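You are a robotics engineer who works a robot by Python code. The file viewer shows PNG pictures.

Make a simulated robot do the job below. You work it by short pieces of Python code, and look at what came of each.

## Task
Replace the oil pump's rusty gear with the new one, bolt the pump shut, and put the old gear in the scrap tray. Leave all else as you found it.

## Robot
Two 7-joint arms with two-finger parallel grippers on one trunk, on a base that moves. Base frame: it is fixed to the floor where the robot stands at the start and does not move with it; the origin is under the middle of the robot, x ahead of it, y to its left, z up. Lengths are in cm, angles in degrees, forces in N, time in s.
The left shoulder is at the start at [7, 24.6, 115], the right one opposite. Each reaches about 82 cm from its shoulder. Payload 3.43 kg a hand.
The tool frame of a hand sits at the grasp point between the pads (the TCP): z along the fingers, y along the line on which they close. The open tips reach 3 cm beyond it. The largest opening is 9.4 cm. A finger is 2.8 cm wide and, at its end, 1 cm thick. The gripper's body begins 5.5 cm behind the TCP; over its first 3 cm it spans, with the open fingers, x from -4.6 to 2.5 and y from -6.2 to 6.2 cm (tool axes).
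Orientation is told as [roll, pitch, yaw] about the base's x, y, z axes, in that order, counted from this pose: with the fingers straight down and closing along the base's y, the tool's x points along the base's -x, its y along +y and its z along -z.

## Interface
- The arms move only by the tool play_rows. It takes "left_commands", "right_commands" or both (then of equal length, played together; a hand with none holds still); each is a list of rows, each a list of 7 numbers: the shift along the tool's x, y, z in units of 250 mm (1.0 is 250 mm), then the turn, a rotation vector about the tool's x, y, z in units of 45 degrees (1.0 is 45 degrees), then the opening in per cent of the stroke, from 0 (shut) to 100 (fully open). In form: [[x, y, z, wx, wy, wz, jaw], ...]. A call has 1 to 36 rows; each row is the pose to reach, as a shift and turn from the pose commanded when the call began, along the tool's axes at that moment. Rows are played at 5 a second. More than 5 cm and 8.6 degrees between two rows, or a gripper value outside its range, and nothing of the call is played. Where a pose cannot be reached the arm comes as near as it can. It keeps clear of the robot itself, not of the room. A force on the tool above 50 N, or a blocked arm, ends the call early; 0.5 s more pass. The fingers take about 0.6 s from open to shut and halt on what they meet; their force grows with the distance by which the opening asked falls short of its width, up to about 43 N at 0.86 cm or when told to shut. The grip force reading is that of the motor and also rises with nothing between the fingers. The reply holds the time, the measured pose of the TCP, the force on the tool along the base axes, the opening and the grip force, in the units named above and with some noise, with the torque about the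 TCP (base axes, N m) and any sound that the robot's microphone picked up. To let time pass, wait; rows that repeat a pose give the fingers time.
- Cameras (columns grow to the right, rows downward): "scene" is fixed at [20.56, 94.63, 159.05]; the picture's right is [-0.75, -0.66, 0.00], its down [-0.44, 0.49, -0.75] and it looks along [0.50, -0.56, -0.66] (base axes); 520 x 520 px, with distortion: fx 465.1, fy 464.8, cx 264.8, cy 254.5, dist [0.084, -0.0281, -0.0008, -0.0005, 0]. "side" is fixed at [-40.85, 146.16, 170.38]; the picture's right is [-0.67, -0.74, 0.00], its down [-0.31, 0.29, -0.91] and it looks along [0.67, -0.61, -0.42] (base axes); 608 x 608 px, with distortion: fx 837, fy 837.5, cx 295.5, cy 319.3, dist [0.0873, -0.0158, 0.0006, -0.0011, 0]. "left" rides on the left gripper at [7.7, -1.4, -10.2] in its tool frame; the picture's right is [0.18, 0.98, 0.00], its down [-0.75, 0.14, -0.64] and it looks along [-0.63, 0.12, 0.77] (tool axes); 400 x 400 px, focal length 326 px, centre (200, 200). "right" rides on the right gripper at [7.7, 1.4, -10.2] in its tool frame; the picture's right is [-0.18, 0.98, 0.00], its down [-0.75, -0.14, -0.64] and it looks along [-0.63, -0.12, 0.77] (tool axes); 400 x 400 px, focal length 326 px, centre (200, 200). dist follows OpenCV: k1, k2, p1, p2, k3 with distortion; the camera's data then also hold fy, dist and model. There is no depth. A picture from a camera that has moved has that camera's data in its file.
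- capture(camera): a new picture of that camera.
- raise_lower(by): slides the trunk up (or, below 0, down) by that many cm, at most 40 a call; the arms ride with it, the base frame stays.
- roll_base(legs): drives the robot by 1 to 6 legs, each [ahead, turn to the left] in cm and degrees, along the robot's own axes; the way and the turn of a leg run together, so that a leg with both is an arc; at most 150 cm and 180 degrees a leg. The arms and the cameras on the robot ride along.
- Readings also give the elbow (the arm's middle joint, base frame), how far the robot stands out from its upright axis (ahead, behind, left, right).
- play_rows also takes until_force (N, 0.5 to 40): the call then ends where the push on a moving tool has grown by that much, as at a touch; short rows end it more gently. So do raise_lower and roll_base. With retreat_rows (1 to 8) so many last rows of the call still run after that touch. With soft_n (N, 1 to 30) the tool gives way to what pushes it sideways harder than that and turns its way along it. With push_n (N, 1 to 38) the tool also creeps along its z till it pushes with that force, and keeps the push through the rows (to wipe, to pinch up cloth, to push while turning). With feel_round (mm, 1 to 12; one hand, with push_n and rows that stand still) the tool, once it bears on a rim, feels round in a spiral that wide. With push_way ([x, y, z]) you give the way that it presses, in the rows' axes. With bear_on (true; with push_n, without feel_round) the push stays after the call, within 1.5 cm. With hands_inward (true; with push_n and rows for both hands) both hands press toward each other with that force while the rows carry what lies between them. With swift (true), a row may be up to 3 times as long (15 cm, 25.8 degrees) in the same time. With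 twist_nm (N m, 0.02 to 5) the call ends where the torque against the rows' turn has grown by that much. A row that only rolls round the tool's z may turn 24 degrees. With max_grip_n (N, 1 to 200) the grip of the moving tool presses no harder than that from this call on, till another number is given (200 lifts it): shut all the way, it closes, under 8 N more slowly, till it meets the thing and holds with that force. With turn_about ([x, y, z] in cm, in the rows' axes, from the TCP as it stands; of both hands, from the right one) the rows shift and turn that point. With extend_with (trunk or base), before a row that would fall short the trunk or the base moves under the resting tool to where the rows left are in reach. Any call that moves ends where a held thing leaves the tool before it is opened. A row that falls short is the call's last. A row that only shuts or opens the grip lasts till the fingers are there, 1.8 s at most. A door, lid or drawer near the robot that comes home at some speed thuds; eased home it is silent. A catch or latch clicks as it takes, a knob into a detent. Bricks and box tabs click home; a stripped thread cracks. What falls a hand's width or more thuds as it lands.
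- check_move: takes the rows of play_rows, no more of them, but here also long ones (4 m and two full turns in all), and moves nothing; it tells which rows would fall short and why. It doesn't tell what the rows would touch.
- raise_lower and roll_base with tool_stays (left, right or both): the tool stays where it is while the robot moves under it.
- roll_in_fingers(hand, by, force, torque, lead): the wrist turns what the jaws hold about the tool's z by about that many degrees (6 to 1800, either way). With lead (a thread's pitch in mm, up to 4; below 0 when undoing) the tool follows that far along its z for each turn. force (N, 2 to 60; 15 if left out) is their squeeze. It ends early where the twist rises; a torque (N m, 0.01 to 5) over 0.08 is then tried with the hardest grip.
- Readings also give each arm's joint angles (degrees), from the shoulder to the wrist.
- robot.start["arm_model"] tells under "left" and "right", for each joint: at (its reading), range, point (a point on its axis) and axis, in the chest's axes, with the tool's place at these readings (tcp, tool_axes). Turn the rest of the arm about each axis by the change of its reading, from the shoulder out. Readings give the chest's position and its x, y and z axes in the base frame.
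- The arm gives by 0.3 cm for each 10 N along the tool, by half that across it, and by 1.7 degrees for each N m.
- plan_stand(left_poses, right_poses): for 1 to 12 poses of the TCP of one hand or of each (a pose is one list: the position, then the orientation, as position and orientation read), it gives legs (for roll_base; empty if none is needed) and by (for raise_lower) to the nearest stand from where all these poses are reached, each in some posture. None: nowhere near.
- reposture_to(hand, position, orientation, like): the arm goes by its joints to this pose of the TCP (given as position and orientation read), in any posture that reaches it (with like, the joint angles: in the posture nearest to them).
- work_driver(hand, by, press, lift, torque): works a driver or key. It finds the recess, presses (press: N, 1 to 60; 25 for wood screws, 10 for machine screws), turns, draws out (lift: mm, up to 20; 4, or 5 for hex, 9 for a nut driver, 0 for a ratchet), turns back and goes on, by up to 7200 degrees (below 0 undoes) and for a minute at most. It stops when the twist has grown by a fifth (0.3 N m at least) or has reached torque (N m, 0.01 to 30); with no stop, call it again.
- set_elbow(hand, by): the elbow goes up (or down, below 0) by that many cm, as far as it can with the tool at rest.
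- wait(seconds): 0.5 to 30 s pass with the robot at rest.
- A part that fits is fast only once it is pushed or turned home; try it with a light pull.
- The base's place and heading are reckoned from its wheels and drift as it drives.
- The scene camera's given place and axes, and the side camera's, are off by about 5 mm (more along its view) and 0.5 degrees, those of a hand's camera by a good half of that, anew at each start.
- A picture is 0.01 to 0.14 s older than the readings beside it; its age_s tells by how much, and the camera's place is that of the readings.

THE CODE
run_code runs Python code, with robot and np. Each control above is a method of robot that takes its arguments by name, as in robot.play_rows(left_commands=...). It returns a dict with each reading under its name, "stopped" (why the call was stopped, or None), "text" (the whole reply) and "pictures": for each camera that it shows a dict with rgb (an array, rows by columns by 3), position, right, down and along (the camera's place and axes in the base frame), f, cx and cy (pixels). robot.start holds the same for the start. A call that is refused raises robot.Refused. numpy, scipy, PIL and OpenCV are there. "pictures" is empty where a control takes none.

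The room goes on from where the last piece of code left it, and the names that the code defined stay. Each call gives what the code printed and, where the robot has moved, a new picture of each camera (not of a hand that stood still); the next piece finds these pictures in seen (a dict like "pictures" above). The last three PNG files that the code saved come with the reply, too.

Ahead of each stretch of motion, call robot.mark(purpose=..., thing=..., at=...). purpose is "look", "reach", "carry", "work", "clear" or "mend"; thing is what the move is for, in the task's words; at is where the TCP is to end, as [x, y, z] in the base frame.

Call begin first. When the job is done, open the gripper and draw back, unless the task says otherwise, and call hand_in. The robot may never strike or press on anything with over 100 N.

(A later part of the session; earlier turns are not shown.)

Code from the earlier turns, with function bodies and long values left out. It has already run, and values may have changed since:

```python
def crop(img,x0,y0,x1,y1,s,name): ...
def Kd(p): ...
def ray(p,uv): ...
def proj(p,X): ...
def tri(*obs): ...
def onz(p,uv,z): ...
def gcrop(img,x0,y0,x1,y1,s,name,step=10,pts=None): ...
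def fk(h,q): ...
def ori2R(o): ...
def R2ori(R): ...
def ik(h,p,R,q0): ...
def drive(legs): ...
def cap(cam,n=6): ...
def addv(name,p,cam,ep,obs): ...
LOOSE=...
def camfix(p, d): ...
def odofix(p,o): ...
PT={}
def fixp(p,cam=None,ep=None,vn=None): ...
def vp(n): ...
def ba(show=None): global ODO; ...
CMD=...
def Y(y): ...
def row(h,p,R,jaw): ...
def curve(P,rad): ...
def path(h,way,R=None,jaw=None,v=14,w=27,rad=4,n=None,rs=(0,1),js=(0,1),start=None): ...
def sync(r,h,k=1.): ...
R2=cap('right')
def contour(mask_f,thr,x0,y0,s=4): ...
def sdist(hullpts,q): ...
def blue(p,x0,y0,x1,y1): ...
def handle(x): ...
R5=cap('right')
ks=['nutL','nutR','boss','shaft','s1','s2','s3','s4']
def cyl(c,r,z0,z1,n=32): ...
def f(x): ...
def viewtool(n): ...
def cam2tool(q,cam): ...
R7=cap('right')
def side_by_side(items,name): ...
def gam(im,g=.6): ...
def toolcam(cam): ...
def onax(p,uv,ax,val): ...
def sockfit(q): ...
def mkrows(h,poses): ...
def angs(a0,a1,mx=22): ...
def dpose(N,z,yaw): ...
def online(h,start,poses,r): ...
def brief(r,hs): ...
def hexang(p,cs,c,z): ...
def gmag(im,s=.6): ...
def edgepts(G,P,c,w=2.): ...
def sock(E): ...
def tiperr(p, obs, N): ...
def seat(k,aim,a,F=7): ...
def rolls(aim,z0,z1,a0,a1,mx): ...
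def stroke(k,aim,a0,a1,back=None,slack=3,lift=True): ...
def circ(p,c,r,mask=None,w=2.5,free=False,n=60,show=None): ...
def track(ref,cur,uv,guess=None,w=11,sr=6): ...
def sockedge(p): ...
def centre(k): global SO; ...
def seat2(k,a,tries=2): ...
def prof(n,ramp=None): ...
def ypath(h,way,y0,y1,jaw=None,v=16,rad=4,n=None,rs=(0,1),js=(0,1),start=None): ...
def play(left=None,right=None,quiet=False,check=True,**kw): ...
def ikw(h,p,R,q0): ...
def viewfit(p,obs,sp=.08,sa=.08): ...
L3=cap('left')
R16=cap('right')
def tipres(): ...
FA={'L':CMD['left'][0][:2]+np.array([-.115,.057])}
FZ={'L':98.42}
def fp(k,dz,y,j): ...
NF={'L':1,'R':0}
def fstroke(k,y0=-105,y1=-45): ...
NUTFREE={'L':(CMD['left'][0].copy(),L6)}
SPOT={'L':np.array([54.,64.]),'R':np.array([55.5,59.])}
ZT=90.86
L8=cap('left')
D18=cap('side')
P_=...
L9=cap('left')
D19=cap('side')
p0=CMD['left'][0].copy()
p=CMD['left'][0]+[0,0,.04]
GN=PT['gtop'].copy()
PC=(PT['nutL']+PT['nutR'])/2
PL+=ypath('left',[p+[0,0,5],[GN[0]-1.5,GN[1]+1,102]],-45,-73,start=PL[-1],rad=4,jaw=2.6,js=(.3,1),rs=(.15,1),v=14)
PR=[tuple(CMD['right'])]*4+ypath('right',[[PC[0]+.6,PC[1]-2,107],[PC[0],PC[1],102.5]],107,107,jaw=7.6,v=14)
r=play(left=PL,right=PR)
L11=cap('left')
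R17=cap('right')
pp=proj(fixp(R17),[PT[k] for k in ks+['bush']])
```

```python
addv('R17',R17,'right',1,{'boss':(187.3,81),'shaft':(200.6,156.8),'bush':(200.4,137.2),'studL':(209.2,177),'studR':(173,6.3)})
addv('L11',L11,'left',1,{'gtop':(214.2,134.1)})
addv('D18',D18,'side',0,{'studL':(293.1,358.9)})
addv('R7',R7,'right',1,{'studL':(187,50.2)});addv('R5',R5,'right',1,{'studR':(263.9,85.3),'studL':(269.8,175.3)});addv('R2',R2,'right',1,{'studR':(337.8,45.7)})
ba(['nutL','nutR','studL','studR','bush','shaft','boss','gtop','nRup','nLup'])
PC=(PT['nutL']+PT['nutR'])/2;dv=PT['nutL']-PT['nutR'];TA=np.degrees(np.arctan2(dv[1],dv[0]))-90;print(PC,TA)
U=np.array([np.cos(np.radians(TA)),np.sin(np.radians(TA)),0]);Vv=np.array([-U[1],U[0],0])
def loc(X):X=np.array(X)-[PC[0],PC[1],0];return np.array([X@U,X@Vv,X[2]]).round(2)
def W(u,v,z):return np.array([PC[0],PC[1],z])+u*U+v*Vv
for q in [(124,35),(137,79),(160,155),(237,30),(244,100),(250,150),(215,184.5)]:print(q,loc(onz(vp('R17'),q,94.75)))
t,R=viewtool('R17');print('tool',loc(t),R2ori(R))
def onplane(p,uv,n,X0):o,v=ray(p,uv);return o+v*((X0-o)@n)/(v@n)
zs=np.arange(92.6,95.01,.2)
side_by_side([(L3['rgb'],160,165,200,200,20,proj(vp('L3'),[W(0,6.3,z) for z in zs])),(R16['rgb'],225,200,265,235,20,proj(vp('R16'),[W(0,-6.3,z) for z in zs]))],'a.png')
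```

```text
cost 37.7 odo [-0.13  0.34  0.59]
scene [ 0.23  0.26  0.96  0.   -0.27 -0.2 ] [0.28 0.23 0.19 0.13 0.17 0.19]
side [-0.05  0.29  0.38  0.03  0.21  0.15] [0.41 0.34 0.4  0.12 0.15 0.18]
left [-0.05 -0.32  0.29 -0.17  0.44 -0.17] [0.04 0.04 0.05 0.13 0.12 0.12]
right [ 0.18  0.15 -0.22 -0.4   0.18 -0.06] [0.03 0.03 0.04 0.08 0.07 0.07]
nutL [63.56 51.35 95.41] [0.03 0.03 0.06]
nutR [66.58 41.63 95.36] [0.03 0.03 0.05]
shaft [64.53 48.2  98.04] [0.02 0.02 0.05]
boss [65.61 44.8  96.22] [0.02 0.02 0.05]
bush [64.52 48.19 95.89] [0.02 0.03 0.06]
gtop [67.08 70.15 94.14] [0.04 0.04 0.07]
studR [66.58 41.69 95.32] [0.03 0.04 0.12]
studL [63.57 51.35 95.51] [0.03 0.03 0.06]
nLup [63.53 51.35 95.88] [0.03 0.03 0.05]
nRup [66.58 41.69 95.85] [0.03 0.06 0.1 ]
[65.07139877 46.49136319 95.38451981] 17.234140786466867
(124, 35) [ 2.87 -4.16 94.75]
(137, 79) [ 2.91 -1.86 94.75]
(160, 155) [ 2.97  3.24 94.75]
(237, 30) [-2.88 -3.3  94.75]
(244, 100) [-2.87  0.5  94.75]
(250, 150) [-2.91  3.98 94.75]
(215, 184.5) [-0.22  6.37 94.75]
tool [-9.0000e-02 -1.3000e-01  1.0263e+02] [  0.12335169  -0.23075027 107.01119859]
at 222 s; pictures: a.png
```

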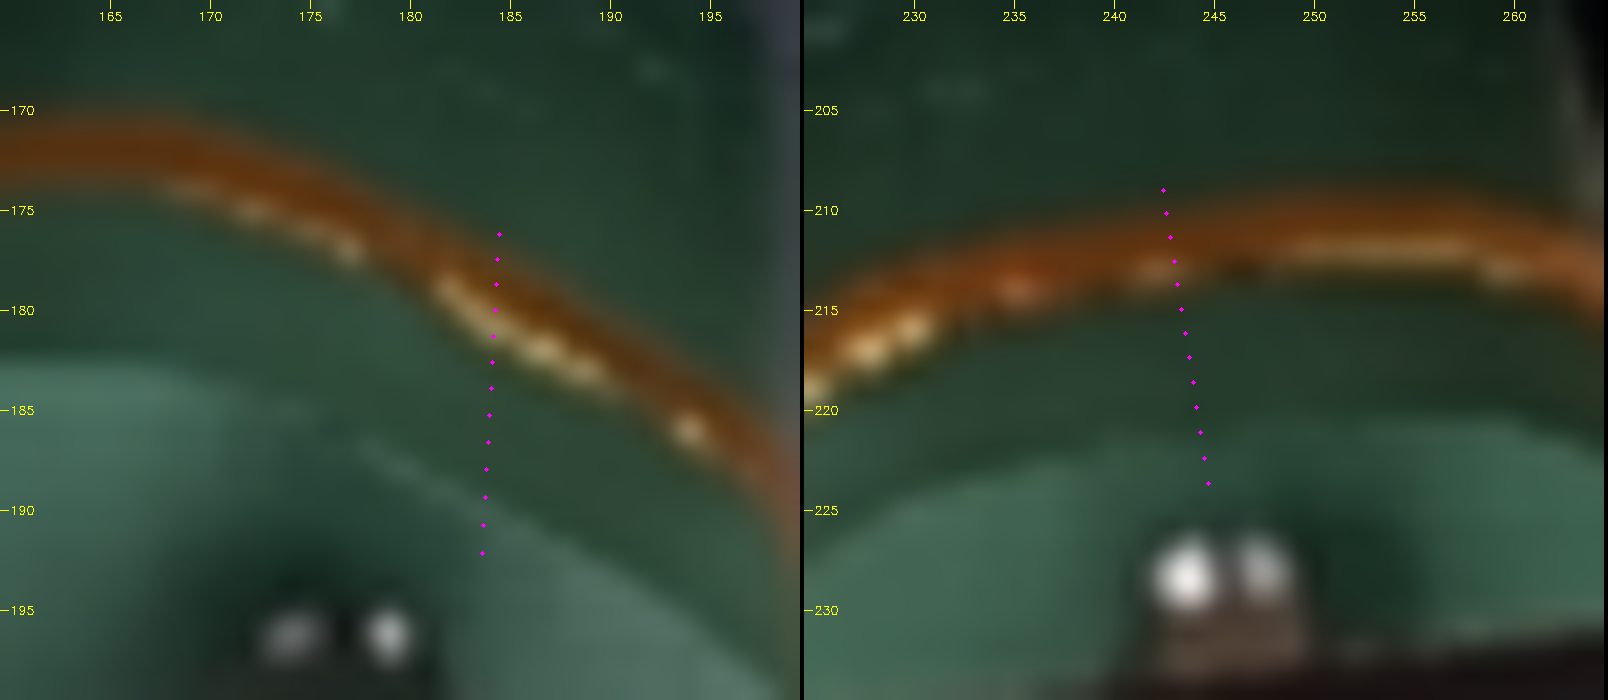

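```python
CMD['right'][0]=CMD['right'][0]*.3+.7*t
YP=TA+90
robot.mark(purpose='reach',thing='pump cover',at=W(0,0,96.85).round(2).tolist())
GC=W(0,0,96.85)
P_=path('right',[GC],Y(YP),jaw=7.0,v=7)
r=play(right=P_+[(GC,Y(YP),7.0),(GC,Y(YP),4.8),(GC,Y(YP),4.8),(GC,Y(YP),4.8)])
RC0=cap('right');DC0=cap('side');rC0=r
if abs(r['right_opening']-5.7)<.35:
    robot.mark(purpose='carry',thing='pump cover to the rails',at=[75,25.6,92.3])
    r=play(right=[(GC+[0,0,z],Y(YP),4.8) for z in [.15,.4,.8,1.25,1.7,2.15,2.6,3.05,3.5,3.95,4.4,4.85,5.3,5.6]],until_force=14)
RC1=cap('right');DC1=cap('side')
side_by_side([(DC0['rgb'],265,300,350,410,8),(DC1['rgb'],265,300,350,410,8)],'a.png')
```

```text
right t 224.6 p [65.11, 46.45, 96.82] o [0.2, -0.2, 107.0] F [-0.2, 0.1, 0.1] [-0.39, -0.38, -0.01] T [-0.05, -0.05, -0.02] open 5.79 grip 43.0 q [130, 2, 48, 94, -26, -67, -7] | cmd [65.07 46.49 96.85] [  0.    0.  107.2]
right t 228.1 p [65.11, 46.46, 102.54] o [0.3, -0.2, 107.0] F [0.9, -0.3, -7.4]  T [-0.02, 0.02, -0.03] open 5.79 grip 42.6 q [135, 4, 52, 93, -20, -75, -6] | cmd [ 65.07  46.49 102.45] [  0.    0.  107.2]
at 228 s; pictures: scene, right, side, a.png
```

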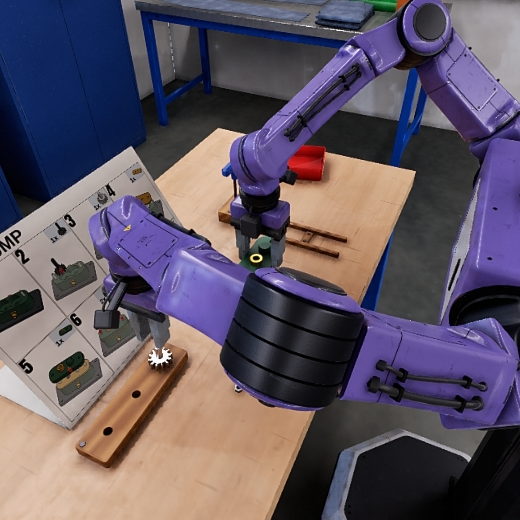

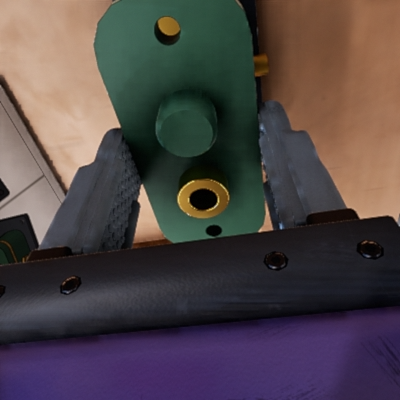

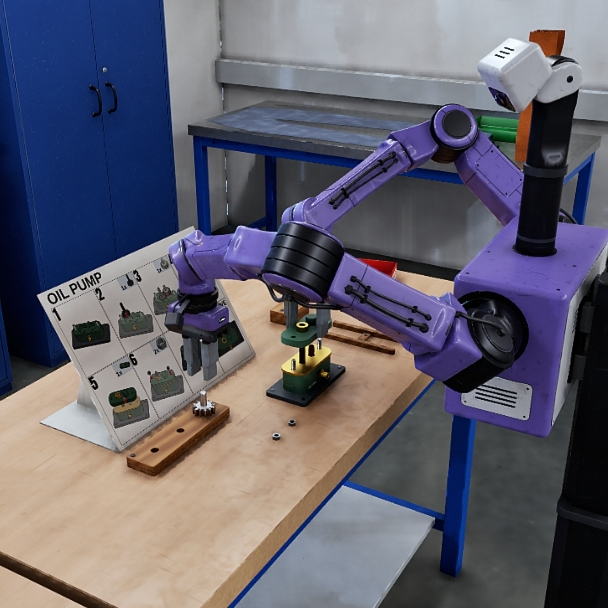

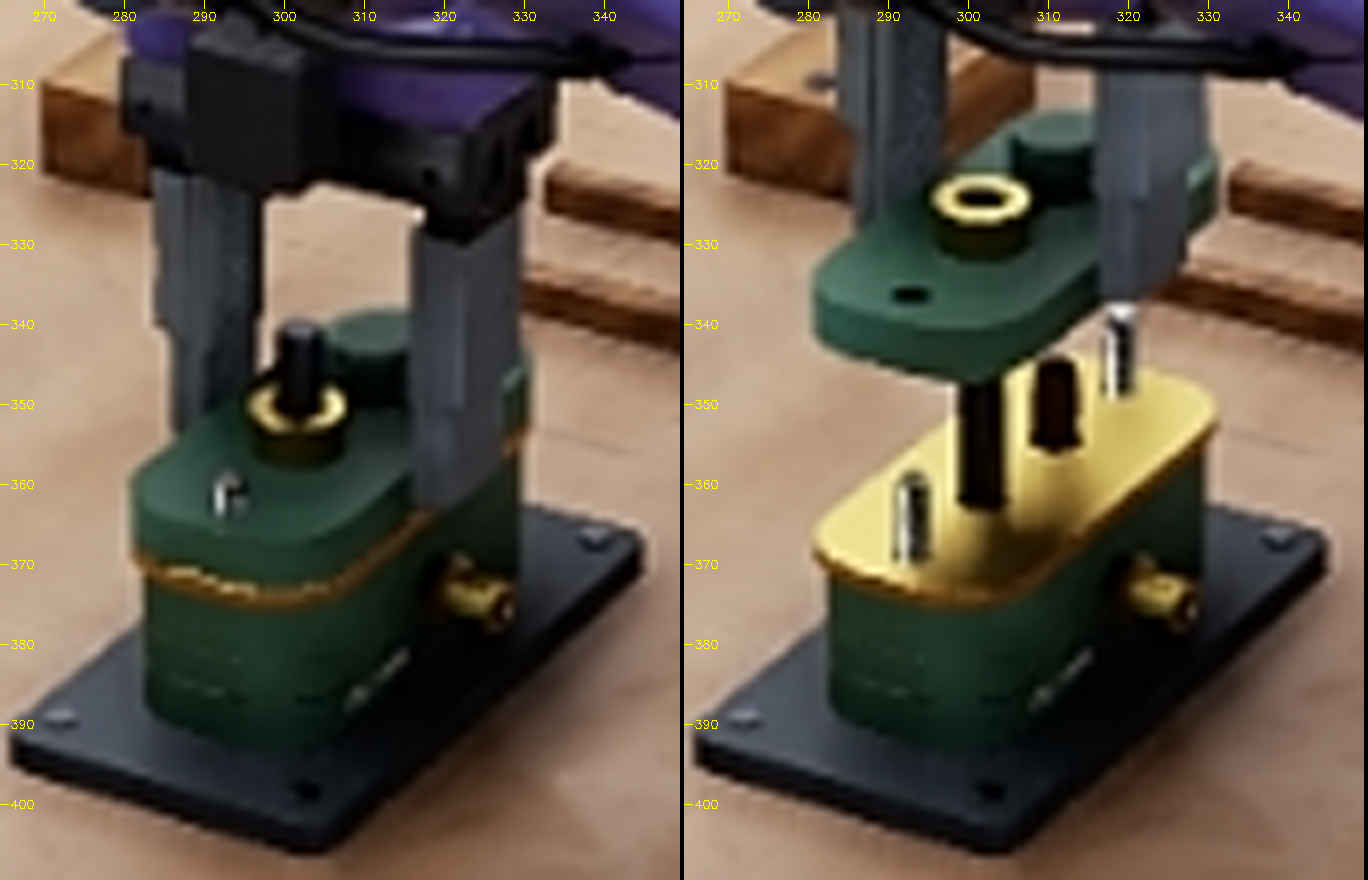

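```python
RC=(PT['r1a']+PT['r1b'])/2+(PT['r2a']-PT['r1a'])/2;print(RC,loc(RC))
ru,rv=loc(RC)[:2]
SC=W(ru+4.7,rv,92.9)
r=play(right=ypath('right',[W(0,-1,103),W(ru+4.7,rv,103),SC],YP,YP,rad=5,v=17))
r=play(right=[(W(ru+4.7,rv,z),Y(YP),4.8) for z in np.arange(92.75,91.8,-.15)],until_force=6)
RC2=cap('right');DC2=cap('side');COVERPOSE=[x.copy() if hasattr(x,'copy') else x for x in CMD['right']]
gcrop(DC2['rgb'],305,280,420,370,9,'a.png')
```

```text
[70.97527311 24.2133451  89.10338016] [ -0.96 -23.03  89.1 ]
right t 232.1 p [75.42, 25.62, 92.95] o [0.3, -0.2, 107.0] F [0.4, 0.2, -7.2]  T [-0.04, 0.0, -0.01] open 5.79 grip 42.5 q [131, 36, 34, 108, -44, -66, -23] | cmd [75.47 25.6  92.9 ] [  0.    0.  107.2]
right t 233.5 p [75.4, 25.57, 92.89] o [0.2, -0.2, 107.0] F [0.5, 0.1, -5.3]  T [0.05, 0.04, -0.03] open 5.79 grip 43.0 q [131, 36, 34, 108, -45, -66, -23] | cmd [75.47 25.6  92.89] [  0.    0.  107.2]
   >> ["stopped in row 5 (right hand): the force on the tool changed by as much as was asked; the commanded pose now lies on the row's line, as far along as the tool got"]
at 233 s; pictures: scene, right, side, a.png
```

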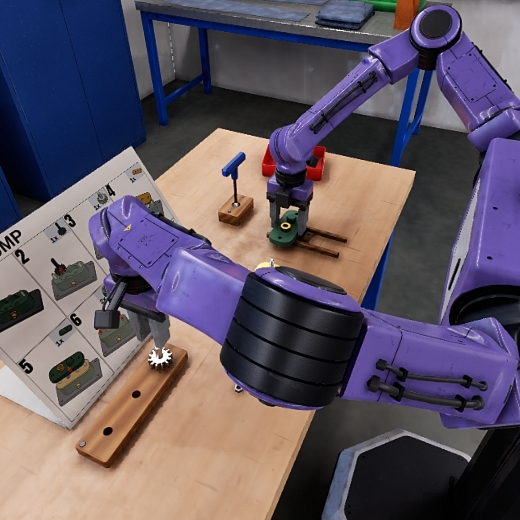

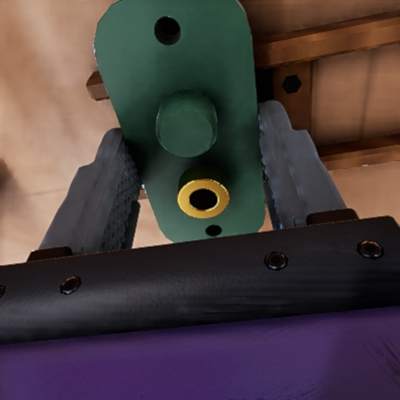

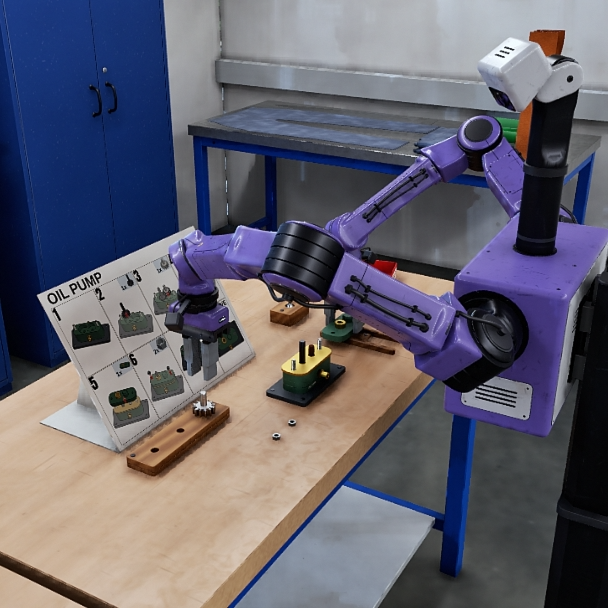

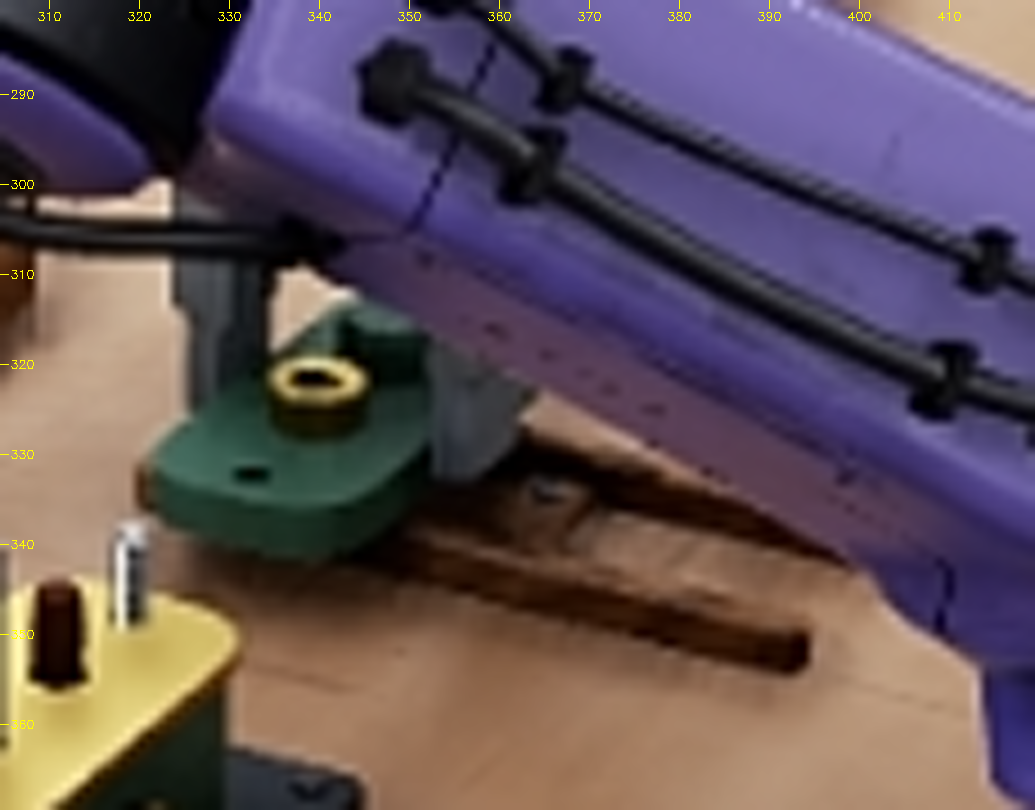

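```python
p=CMD['right'][0]+[0,0,-.15]
r=play(right=[(p,Y(YP),4.8)]*3)
if r['right_mean force'][2]>-3.5:
    COVERPOSE=[p.copy(),np.array(r['right_position'])];RC2=cap('right')
    robot.mark(purpose='reach',thing='brass plate under the cover',at=W(0,0,95.7).round(2).tolist())
    P_=[(p,Y(YP),6.0),(p,Y(YP),7.2)]
    P_+=ypath('right',[p+[0,0,9.8],W(0,0,102.3),W(0,0,100)],YP,YP,start=P_[-1],rad=5,v=17)
    r=play(right=P_)
R18=cap('right');D21=cap('side',10)
pp=proj(fixp(R18),[PT[k] for k in ['studL','studR','shaft','s2']]);print(pp)
gcrop(gam(R18['rgb'],.9),90,0,310,230,5,'a.png',pts=pp)
gcrop(D21['rgb'],270,330,345,400,14,'b.png',step=5)
```

```text
right t 234.1 p [75.41, 25.56, 92.89] o [0.2, -0.2, 107.0] F [-1.5, -0.3, -1.3] [-0.72, -0.4, -2.85] T [-0.05, -0.09, -0.02] open 5.79 grip 42.8 q [131, 36, 34, 108, -44, -66, -23] | cmd [75.47 25.6  92.74] [  0.    0.  107.2]
right t 238.5 p [64.89, 46.46, 99.96] o [0.1, -0.2, 106.9] F [-0.2, 0.4, -0.3]  T [-0.04, 0.03, -0.02] open 7.14 grip 0.0 q [132, 3, 51, 94, -23, -72, -6] | cmd [ 65.07  46.49 100.  ] [  0.    0.  107.2]
[[209.3332684  201.02281967]
 [167.24621381  14.26291942]
 [199.64112401 184.3249195 ]
 [254.67850653 162.96311863]]
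at 239 s; pictures: scene, right, side, a.png, b.png
```

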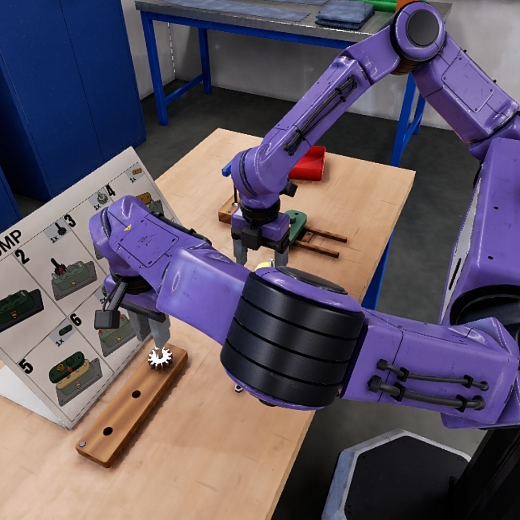

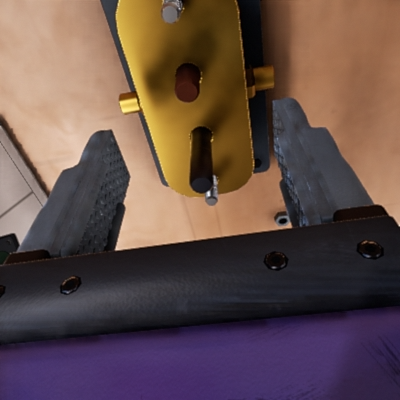

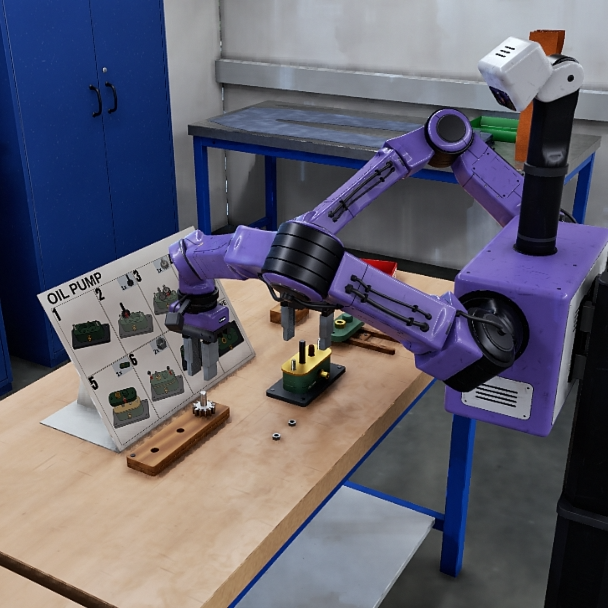

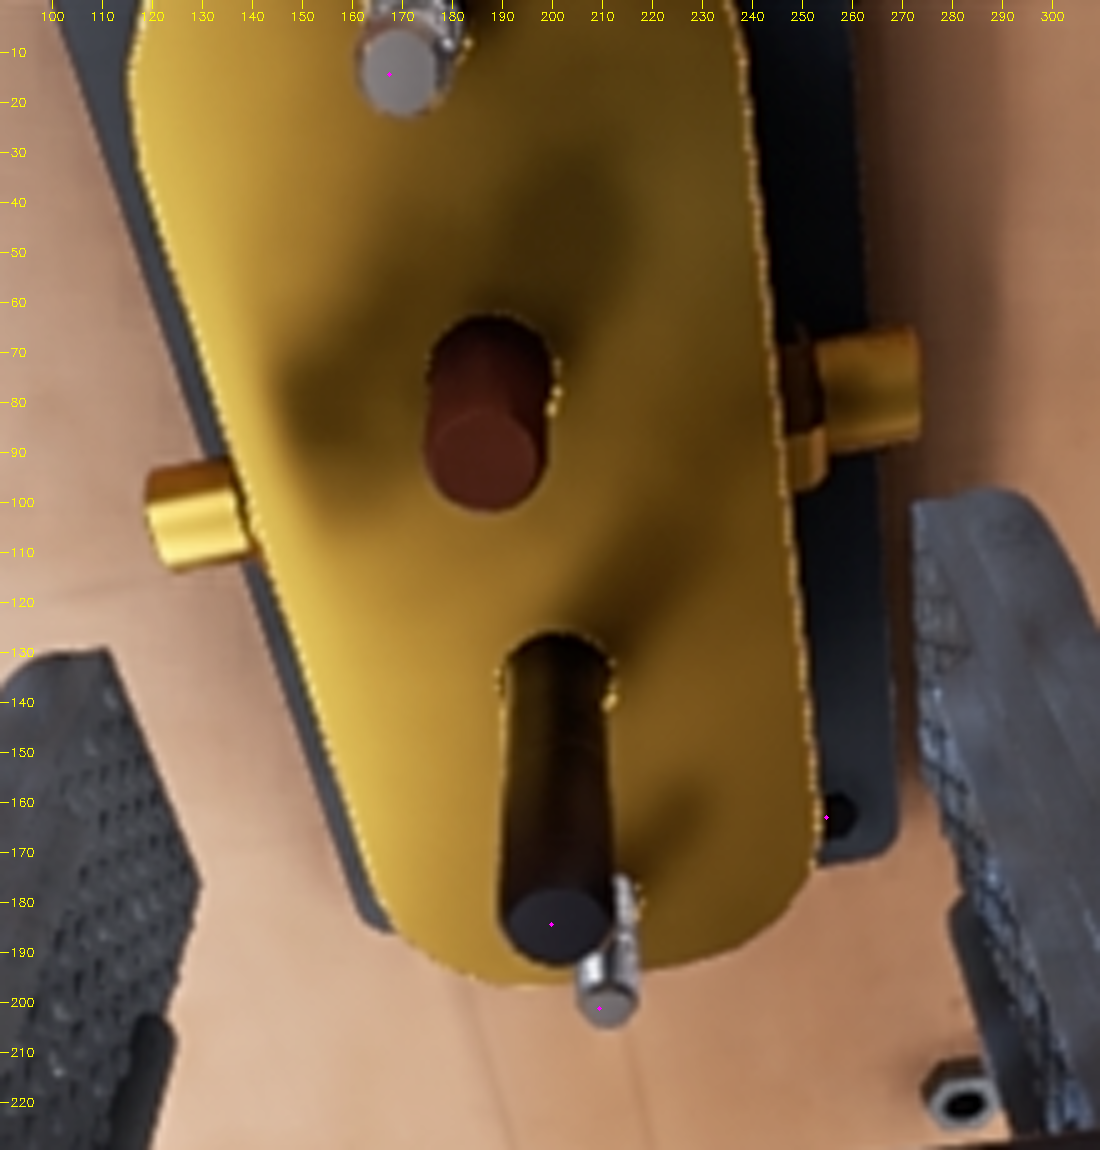

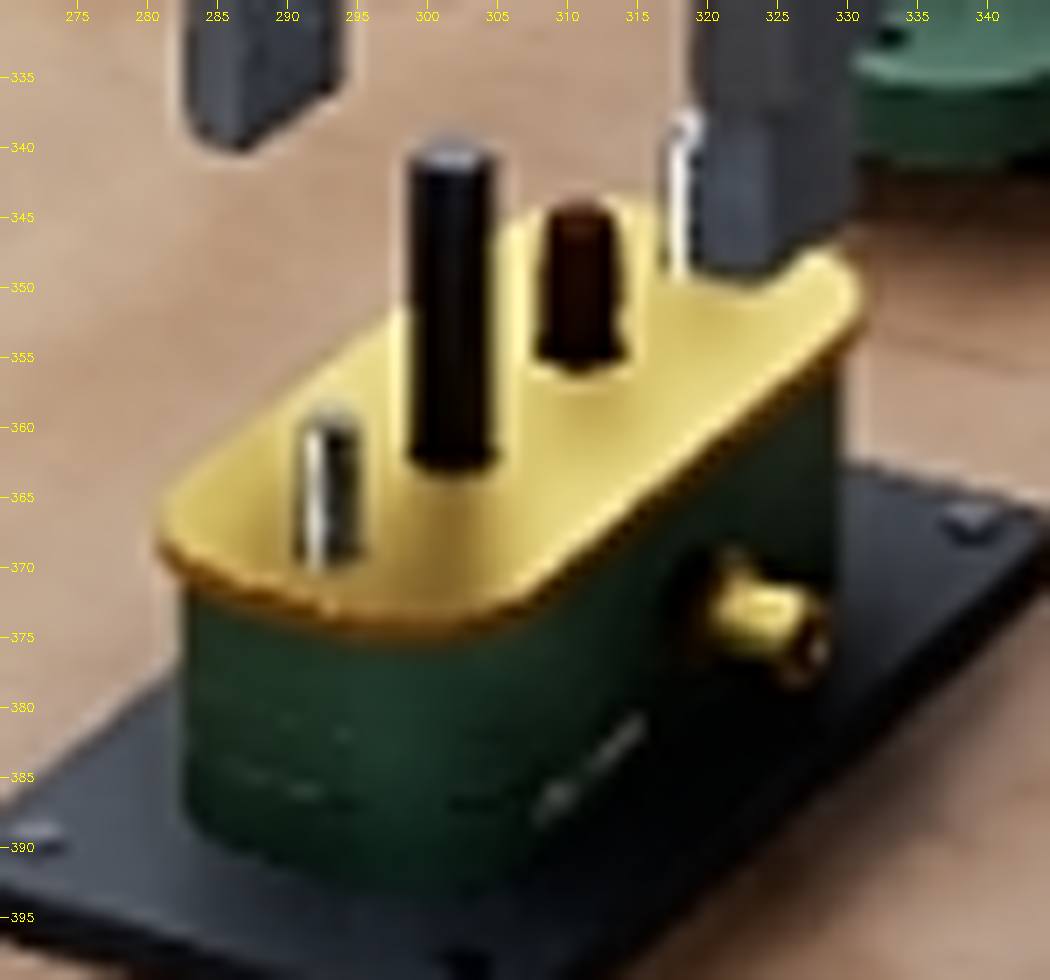

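```python
addv('R18',R18,'right',1,{'studL':(211,201.3),'studR':(169.8,14.3),'shaft':(201,185),'old':(186.8,91.5),'port':(273.5,76.5),'ph1':(200.9,136),'ph2':(188,76)})
addv('D21',D21,'side',0,{'old':(310.8,345.2),'port':(327.3,375.7),'ph1':(301.9,362.1),'ph2':(311,354.7)})
LOOSE.update({'port':1,'ph1':.8,'ph2':.8})
ba(['studL','studR','shaft','old','port','ph1','ph2'])
for k in ['studL','studR','shaft','old','port','ph1','ph2']:print(k,loc(PT[k]))
for q in [(117.5,33),(136,92),(160,165),(239.5,30),(246.5,100),(253,160),(200,196.5)]:print(q,loc(onz(vp('R18'),q,93.35)))
t,R=viewtool('R18');print('tool',loc(t),R2ori(R))
for q in [(315,366.3),(315,368.3),(322,368.5)]:print(q,loc(onplane(fixp(D21),q,U,W(-3.0,0,0))))
```

```text
cost 40.3 odo [-0.12  0.34  0.59]
scene [ 0.23  0.23  0.96 -0.02 -0.27 -0.2 ] [0.28 0.23 0.19 0.13 0.17 0.19]
side [-0.04  0.24  0.39  0.02  0.21  0.15] [0.41 0.33 0.39 0.11 0.15 0.18]
left [-0.05 -0.32  0.29 -0.17  0.43 -0.18] [0.04 0.04 0.05 0.13 0.12 0.13]
right [ 0.17  0.15 -0.22 -0.4   0.2  -0.05] [0.03 0.03 0.04 0.08 0.07 0.07]
shaft [64.52 48.2  98.05] [0.02 0.02 0.05]
studR [66.57 41.7  95.29] [0.02 0.04 0.11]
studL [63.56 51.34 95.51] [0.02 0.03 0.05]
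old [65.59 44.78 95.44] [0.03 0.04 0.08]
port [60.48 45.17 90.83] [0.08 0.08 0.19]
ph1 [64.51 48.22 93.34] [0.05 0.09 0.15]
ph2 [65.58 44.8  93.36] [0.05 0.07 0.16]
studL [-1.000e-02  5.080e+00  9.551e+01]
studR [ 1.000e-02 -5.020e+00  9.529e+01]
shaft [-2.000e-02  1.790e+00  9.805e+01]
old [-1.000e-02 -1.780e+00  9.544e+01]
port [-4.770e+00  9.000e-02  9.083e+01]
ph1 [-3.000e-02  1.810e+00  9.334e+01]
ph2 [-2.000e-02 -1.760e+00  9.336e+01]
(117.5, 33) [ 2.86 -4.39 93.35]
(136, 92) [ 2.9  -1.45 93.35]
(160, 165) [ 2.88  3.34 93.35]
(239.5, 30) [-2.88 -3.43 93.35]
(246.5, 100) [-2.88  0.11 93.35]
(253, 160) [-2.9   4.08 93.35]
(200, 196.5) [ 0.89  6.36 93.35]
tool [-6.000e-02  6.000e-02  9.995e+01] [ 3.53756920e-02 -8.23657135e-02  1.06917522e+02]
(315, 366.3) [-3.    1.83 93.22]
(315, 368.3) [-3.    1.82 92.78]
(322, 368.5) [-3.   -1.   91.43]
at 239 s; pictures: none, as the robot has not moved
```

```python
GP=W(0.03,-.03,95.62)
P_=path('right',[GP],Y(YP),jaw=7.0,v=7)
r=play(right=P_+[(GP,Y(YP),7.0),(GP,Y(YP),5.0),(GP,Y(YP),5.0),(GP,Y(YP),5.0)])
RP0=cap('right');DP0=cap('side');rP0=r
if abs(r['right_opening']-5.7)<.25:
    robot.mark(purpose='carry',thing='brass plate to the rails',at=W(ru-5,rv,92).round(2).tolist())
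    r=play(right=[(GP+[0,0,z],Y(YP),5.0) for z in [.15,.4,.8,1.25,1.7,2.15,2.6,3.05,3.5,3.95,4.4,4.85,5.3,5.75,6.1]],until_force=10)
RP1=cap('right');DP1=cap('side')
side_by_side([(DP0['rgb'],265,300,350,410,8),(DP1['rgb'],265,300,350,410,8)],'a.png')
```

```text
right t 241.1 p [65.03, 46.39, 95.6] o [0.2, -0.2, 107.3] F [0.6, -1.3, 1.8] [-0.25, -0.21, 0.27] T [-0.02, 0.13, 0.0] open 5.79 grip 35.6 q [128, 1, 48, 94, -28, -65, -7] | cmd [65.11 46.47 95.62] [  0.    0.  107.2]
right t 244.6 p [65.03, 46.33, 101.6] o [0.2, -0.2, 107.3] F [-1.1, 0.0, -3.8]  T [-0.04, -0.02, -0.02] open 5.79 grip 35.0 q [134, 4, 51, 94, -21, -74, -6] | cmd [ 65.11  46.47 101.72] [  0.    0.  107.2]
at 245 s; pictures: scene, right, side, a.png
```

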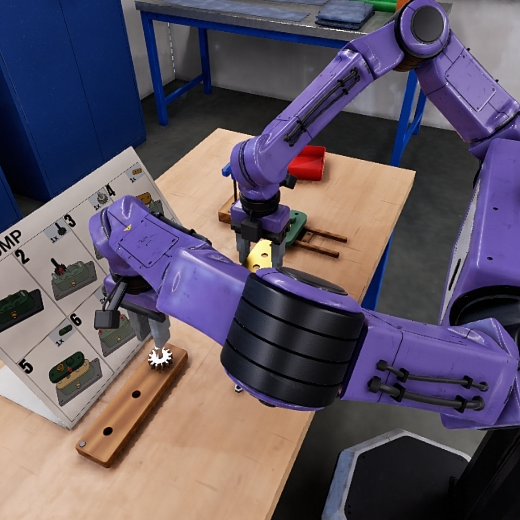

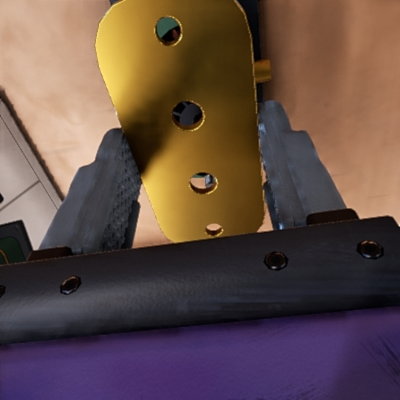

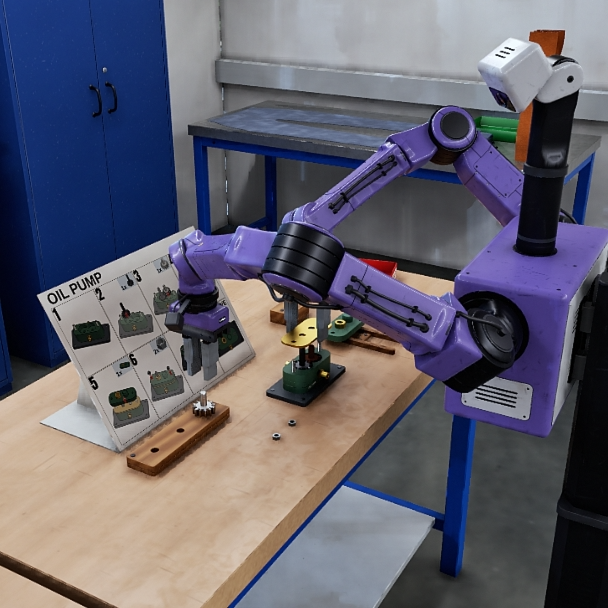

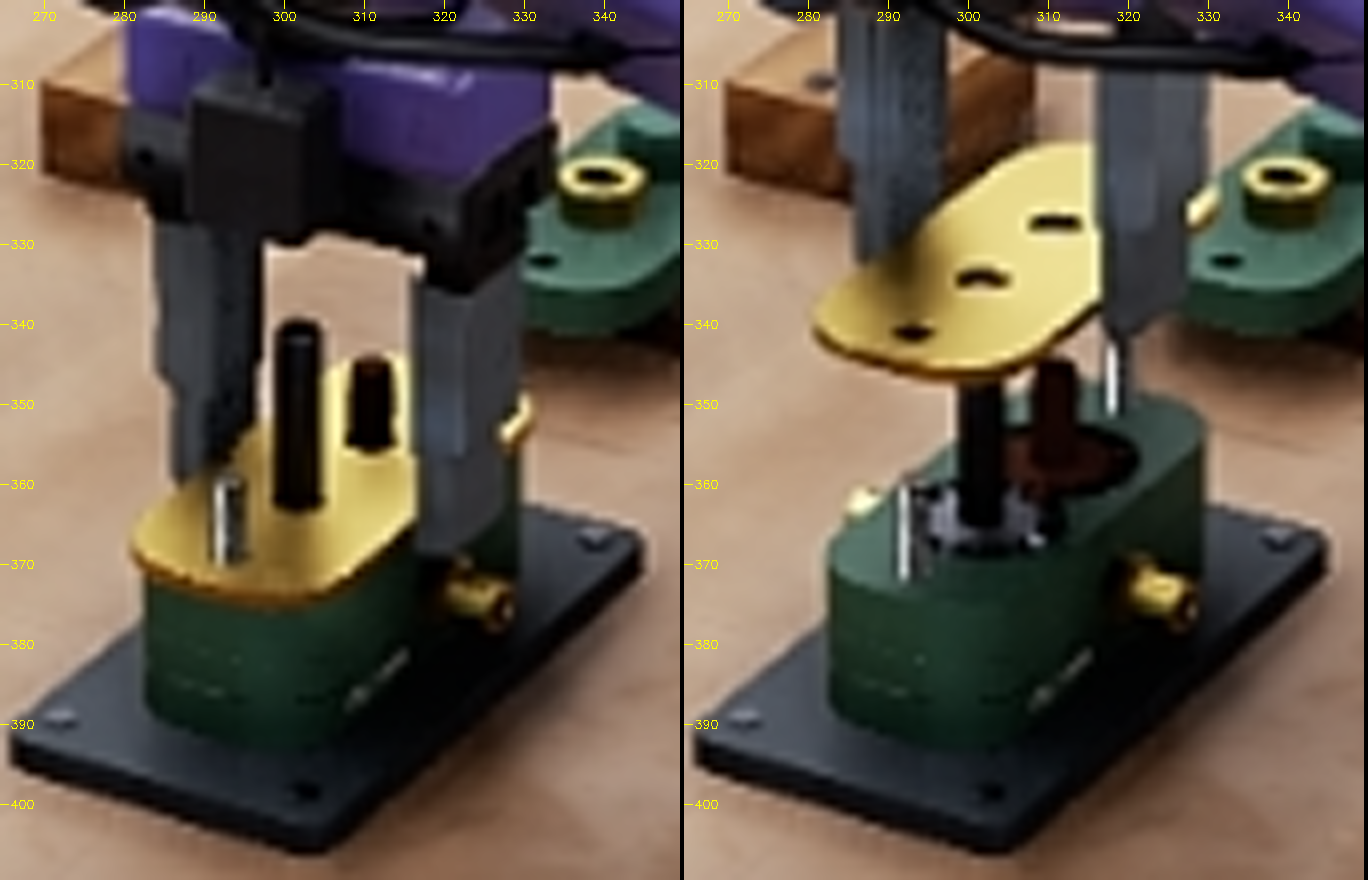

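```python
r=play(right=ypath('right',[W(0,-1,102.2),W(ru-5,rv,102.2),W(ru-5,rv,92.7)],YP,YP,rad=5,v=17))
r=play(right=[(W(ru-5,rv,z),Y(YP),5.0) for z in np.arange(92.55,91.6,-.15)],until_force=4)
RP2=cap('right');PLATEPOSE=[CMD['right'][0].copy(),np.array(r['right_position'])]
if r['stopped'] and abs(r['right_position'][2]-92.05)<.35:
    p=CMD['right'][0]+[0,0,-.04];OG=PT['old'].copy()
    robot.mark(purpose='reach',thing='rusty gear',at=[OG[0].round(2),OG[1].round(2),96.4])
    P_=[(p,Y(YP),6.0),(p,Y(YP),7.0)]
    P_+=ypath('right',[p+[0,0,10],[OG[0],OG[1],102.3],[OG[0],OG[1],100]],YP,YP,jaw=2.4,js=(.3,.9),start=P_[-1],rad=5,v=17)
    r=play(right=P_)
R19=cap('right');D22=cap('side',10)
pp=proj(fixp(R19),[PT[k] for k in ['studL','studR','shaft','s2','old']]);print(pp)
gcrop(gam(R19['rgb'],.7),110,10,290,230,6,'a.png',pts=pp)
gcrop(D22['rgb'],270,300,420,410,8,'b.png')
```

```text
right t 247.8 p [66.25, 22.55, 92.61] o [0.2, -0.2, 107.3] F [0.4, 1.0, -2.9]  T [-0.02, -0.01, 0.02] open 5.79 grip 35.8 q [142, 42, 27, 129, -54, -61, -12] | cmd [66.2  22.73 92.7 ] [  0.    0.  107.2]
right t 249.7 p [66.24, 22.68, 91.93] o [0.2, -0.2, 107.3] F [0.0, 0.1, -1.8]  T [0.01, -0.02, 0.03] open 5.79 grip 35.1 q [141, 42, 27, 129, -55, -60, -12] | cmd [66.2  22.73 91.93] [  0.    0.  107.2]
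   >> ["stopped in row 7 (right hand): the force on the tool changed by as much as was asked; the commanded pose now lies on the row's line, as far along as the tool got"]
right t 253.4 p [65.55, 44.83, 100.08] o [0.1, -0.1, 107.3] F [-0.4, -0.4, -0.5]  T [0.01, -0.04, 0.0] open 2.53 grip 0.0 q [133, 6, 50, 97, -24, -71, -7] | cmd [ 65.59  44.78 100.  ] [  0.    0.  107.2]
[[216.72291533 219.58137914]
 [182.83043245  56.03180177]
 [209.57614123 208.49193573]
 [258.21358677 179.54124228]
 [196.78694102 122.55201769]]
at 253 s; pictures: scene, right, side, a.png, b.png
```

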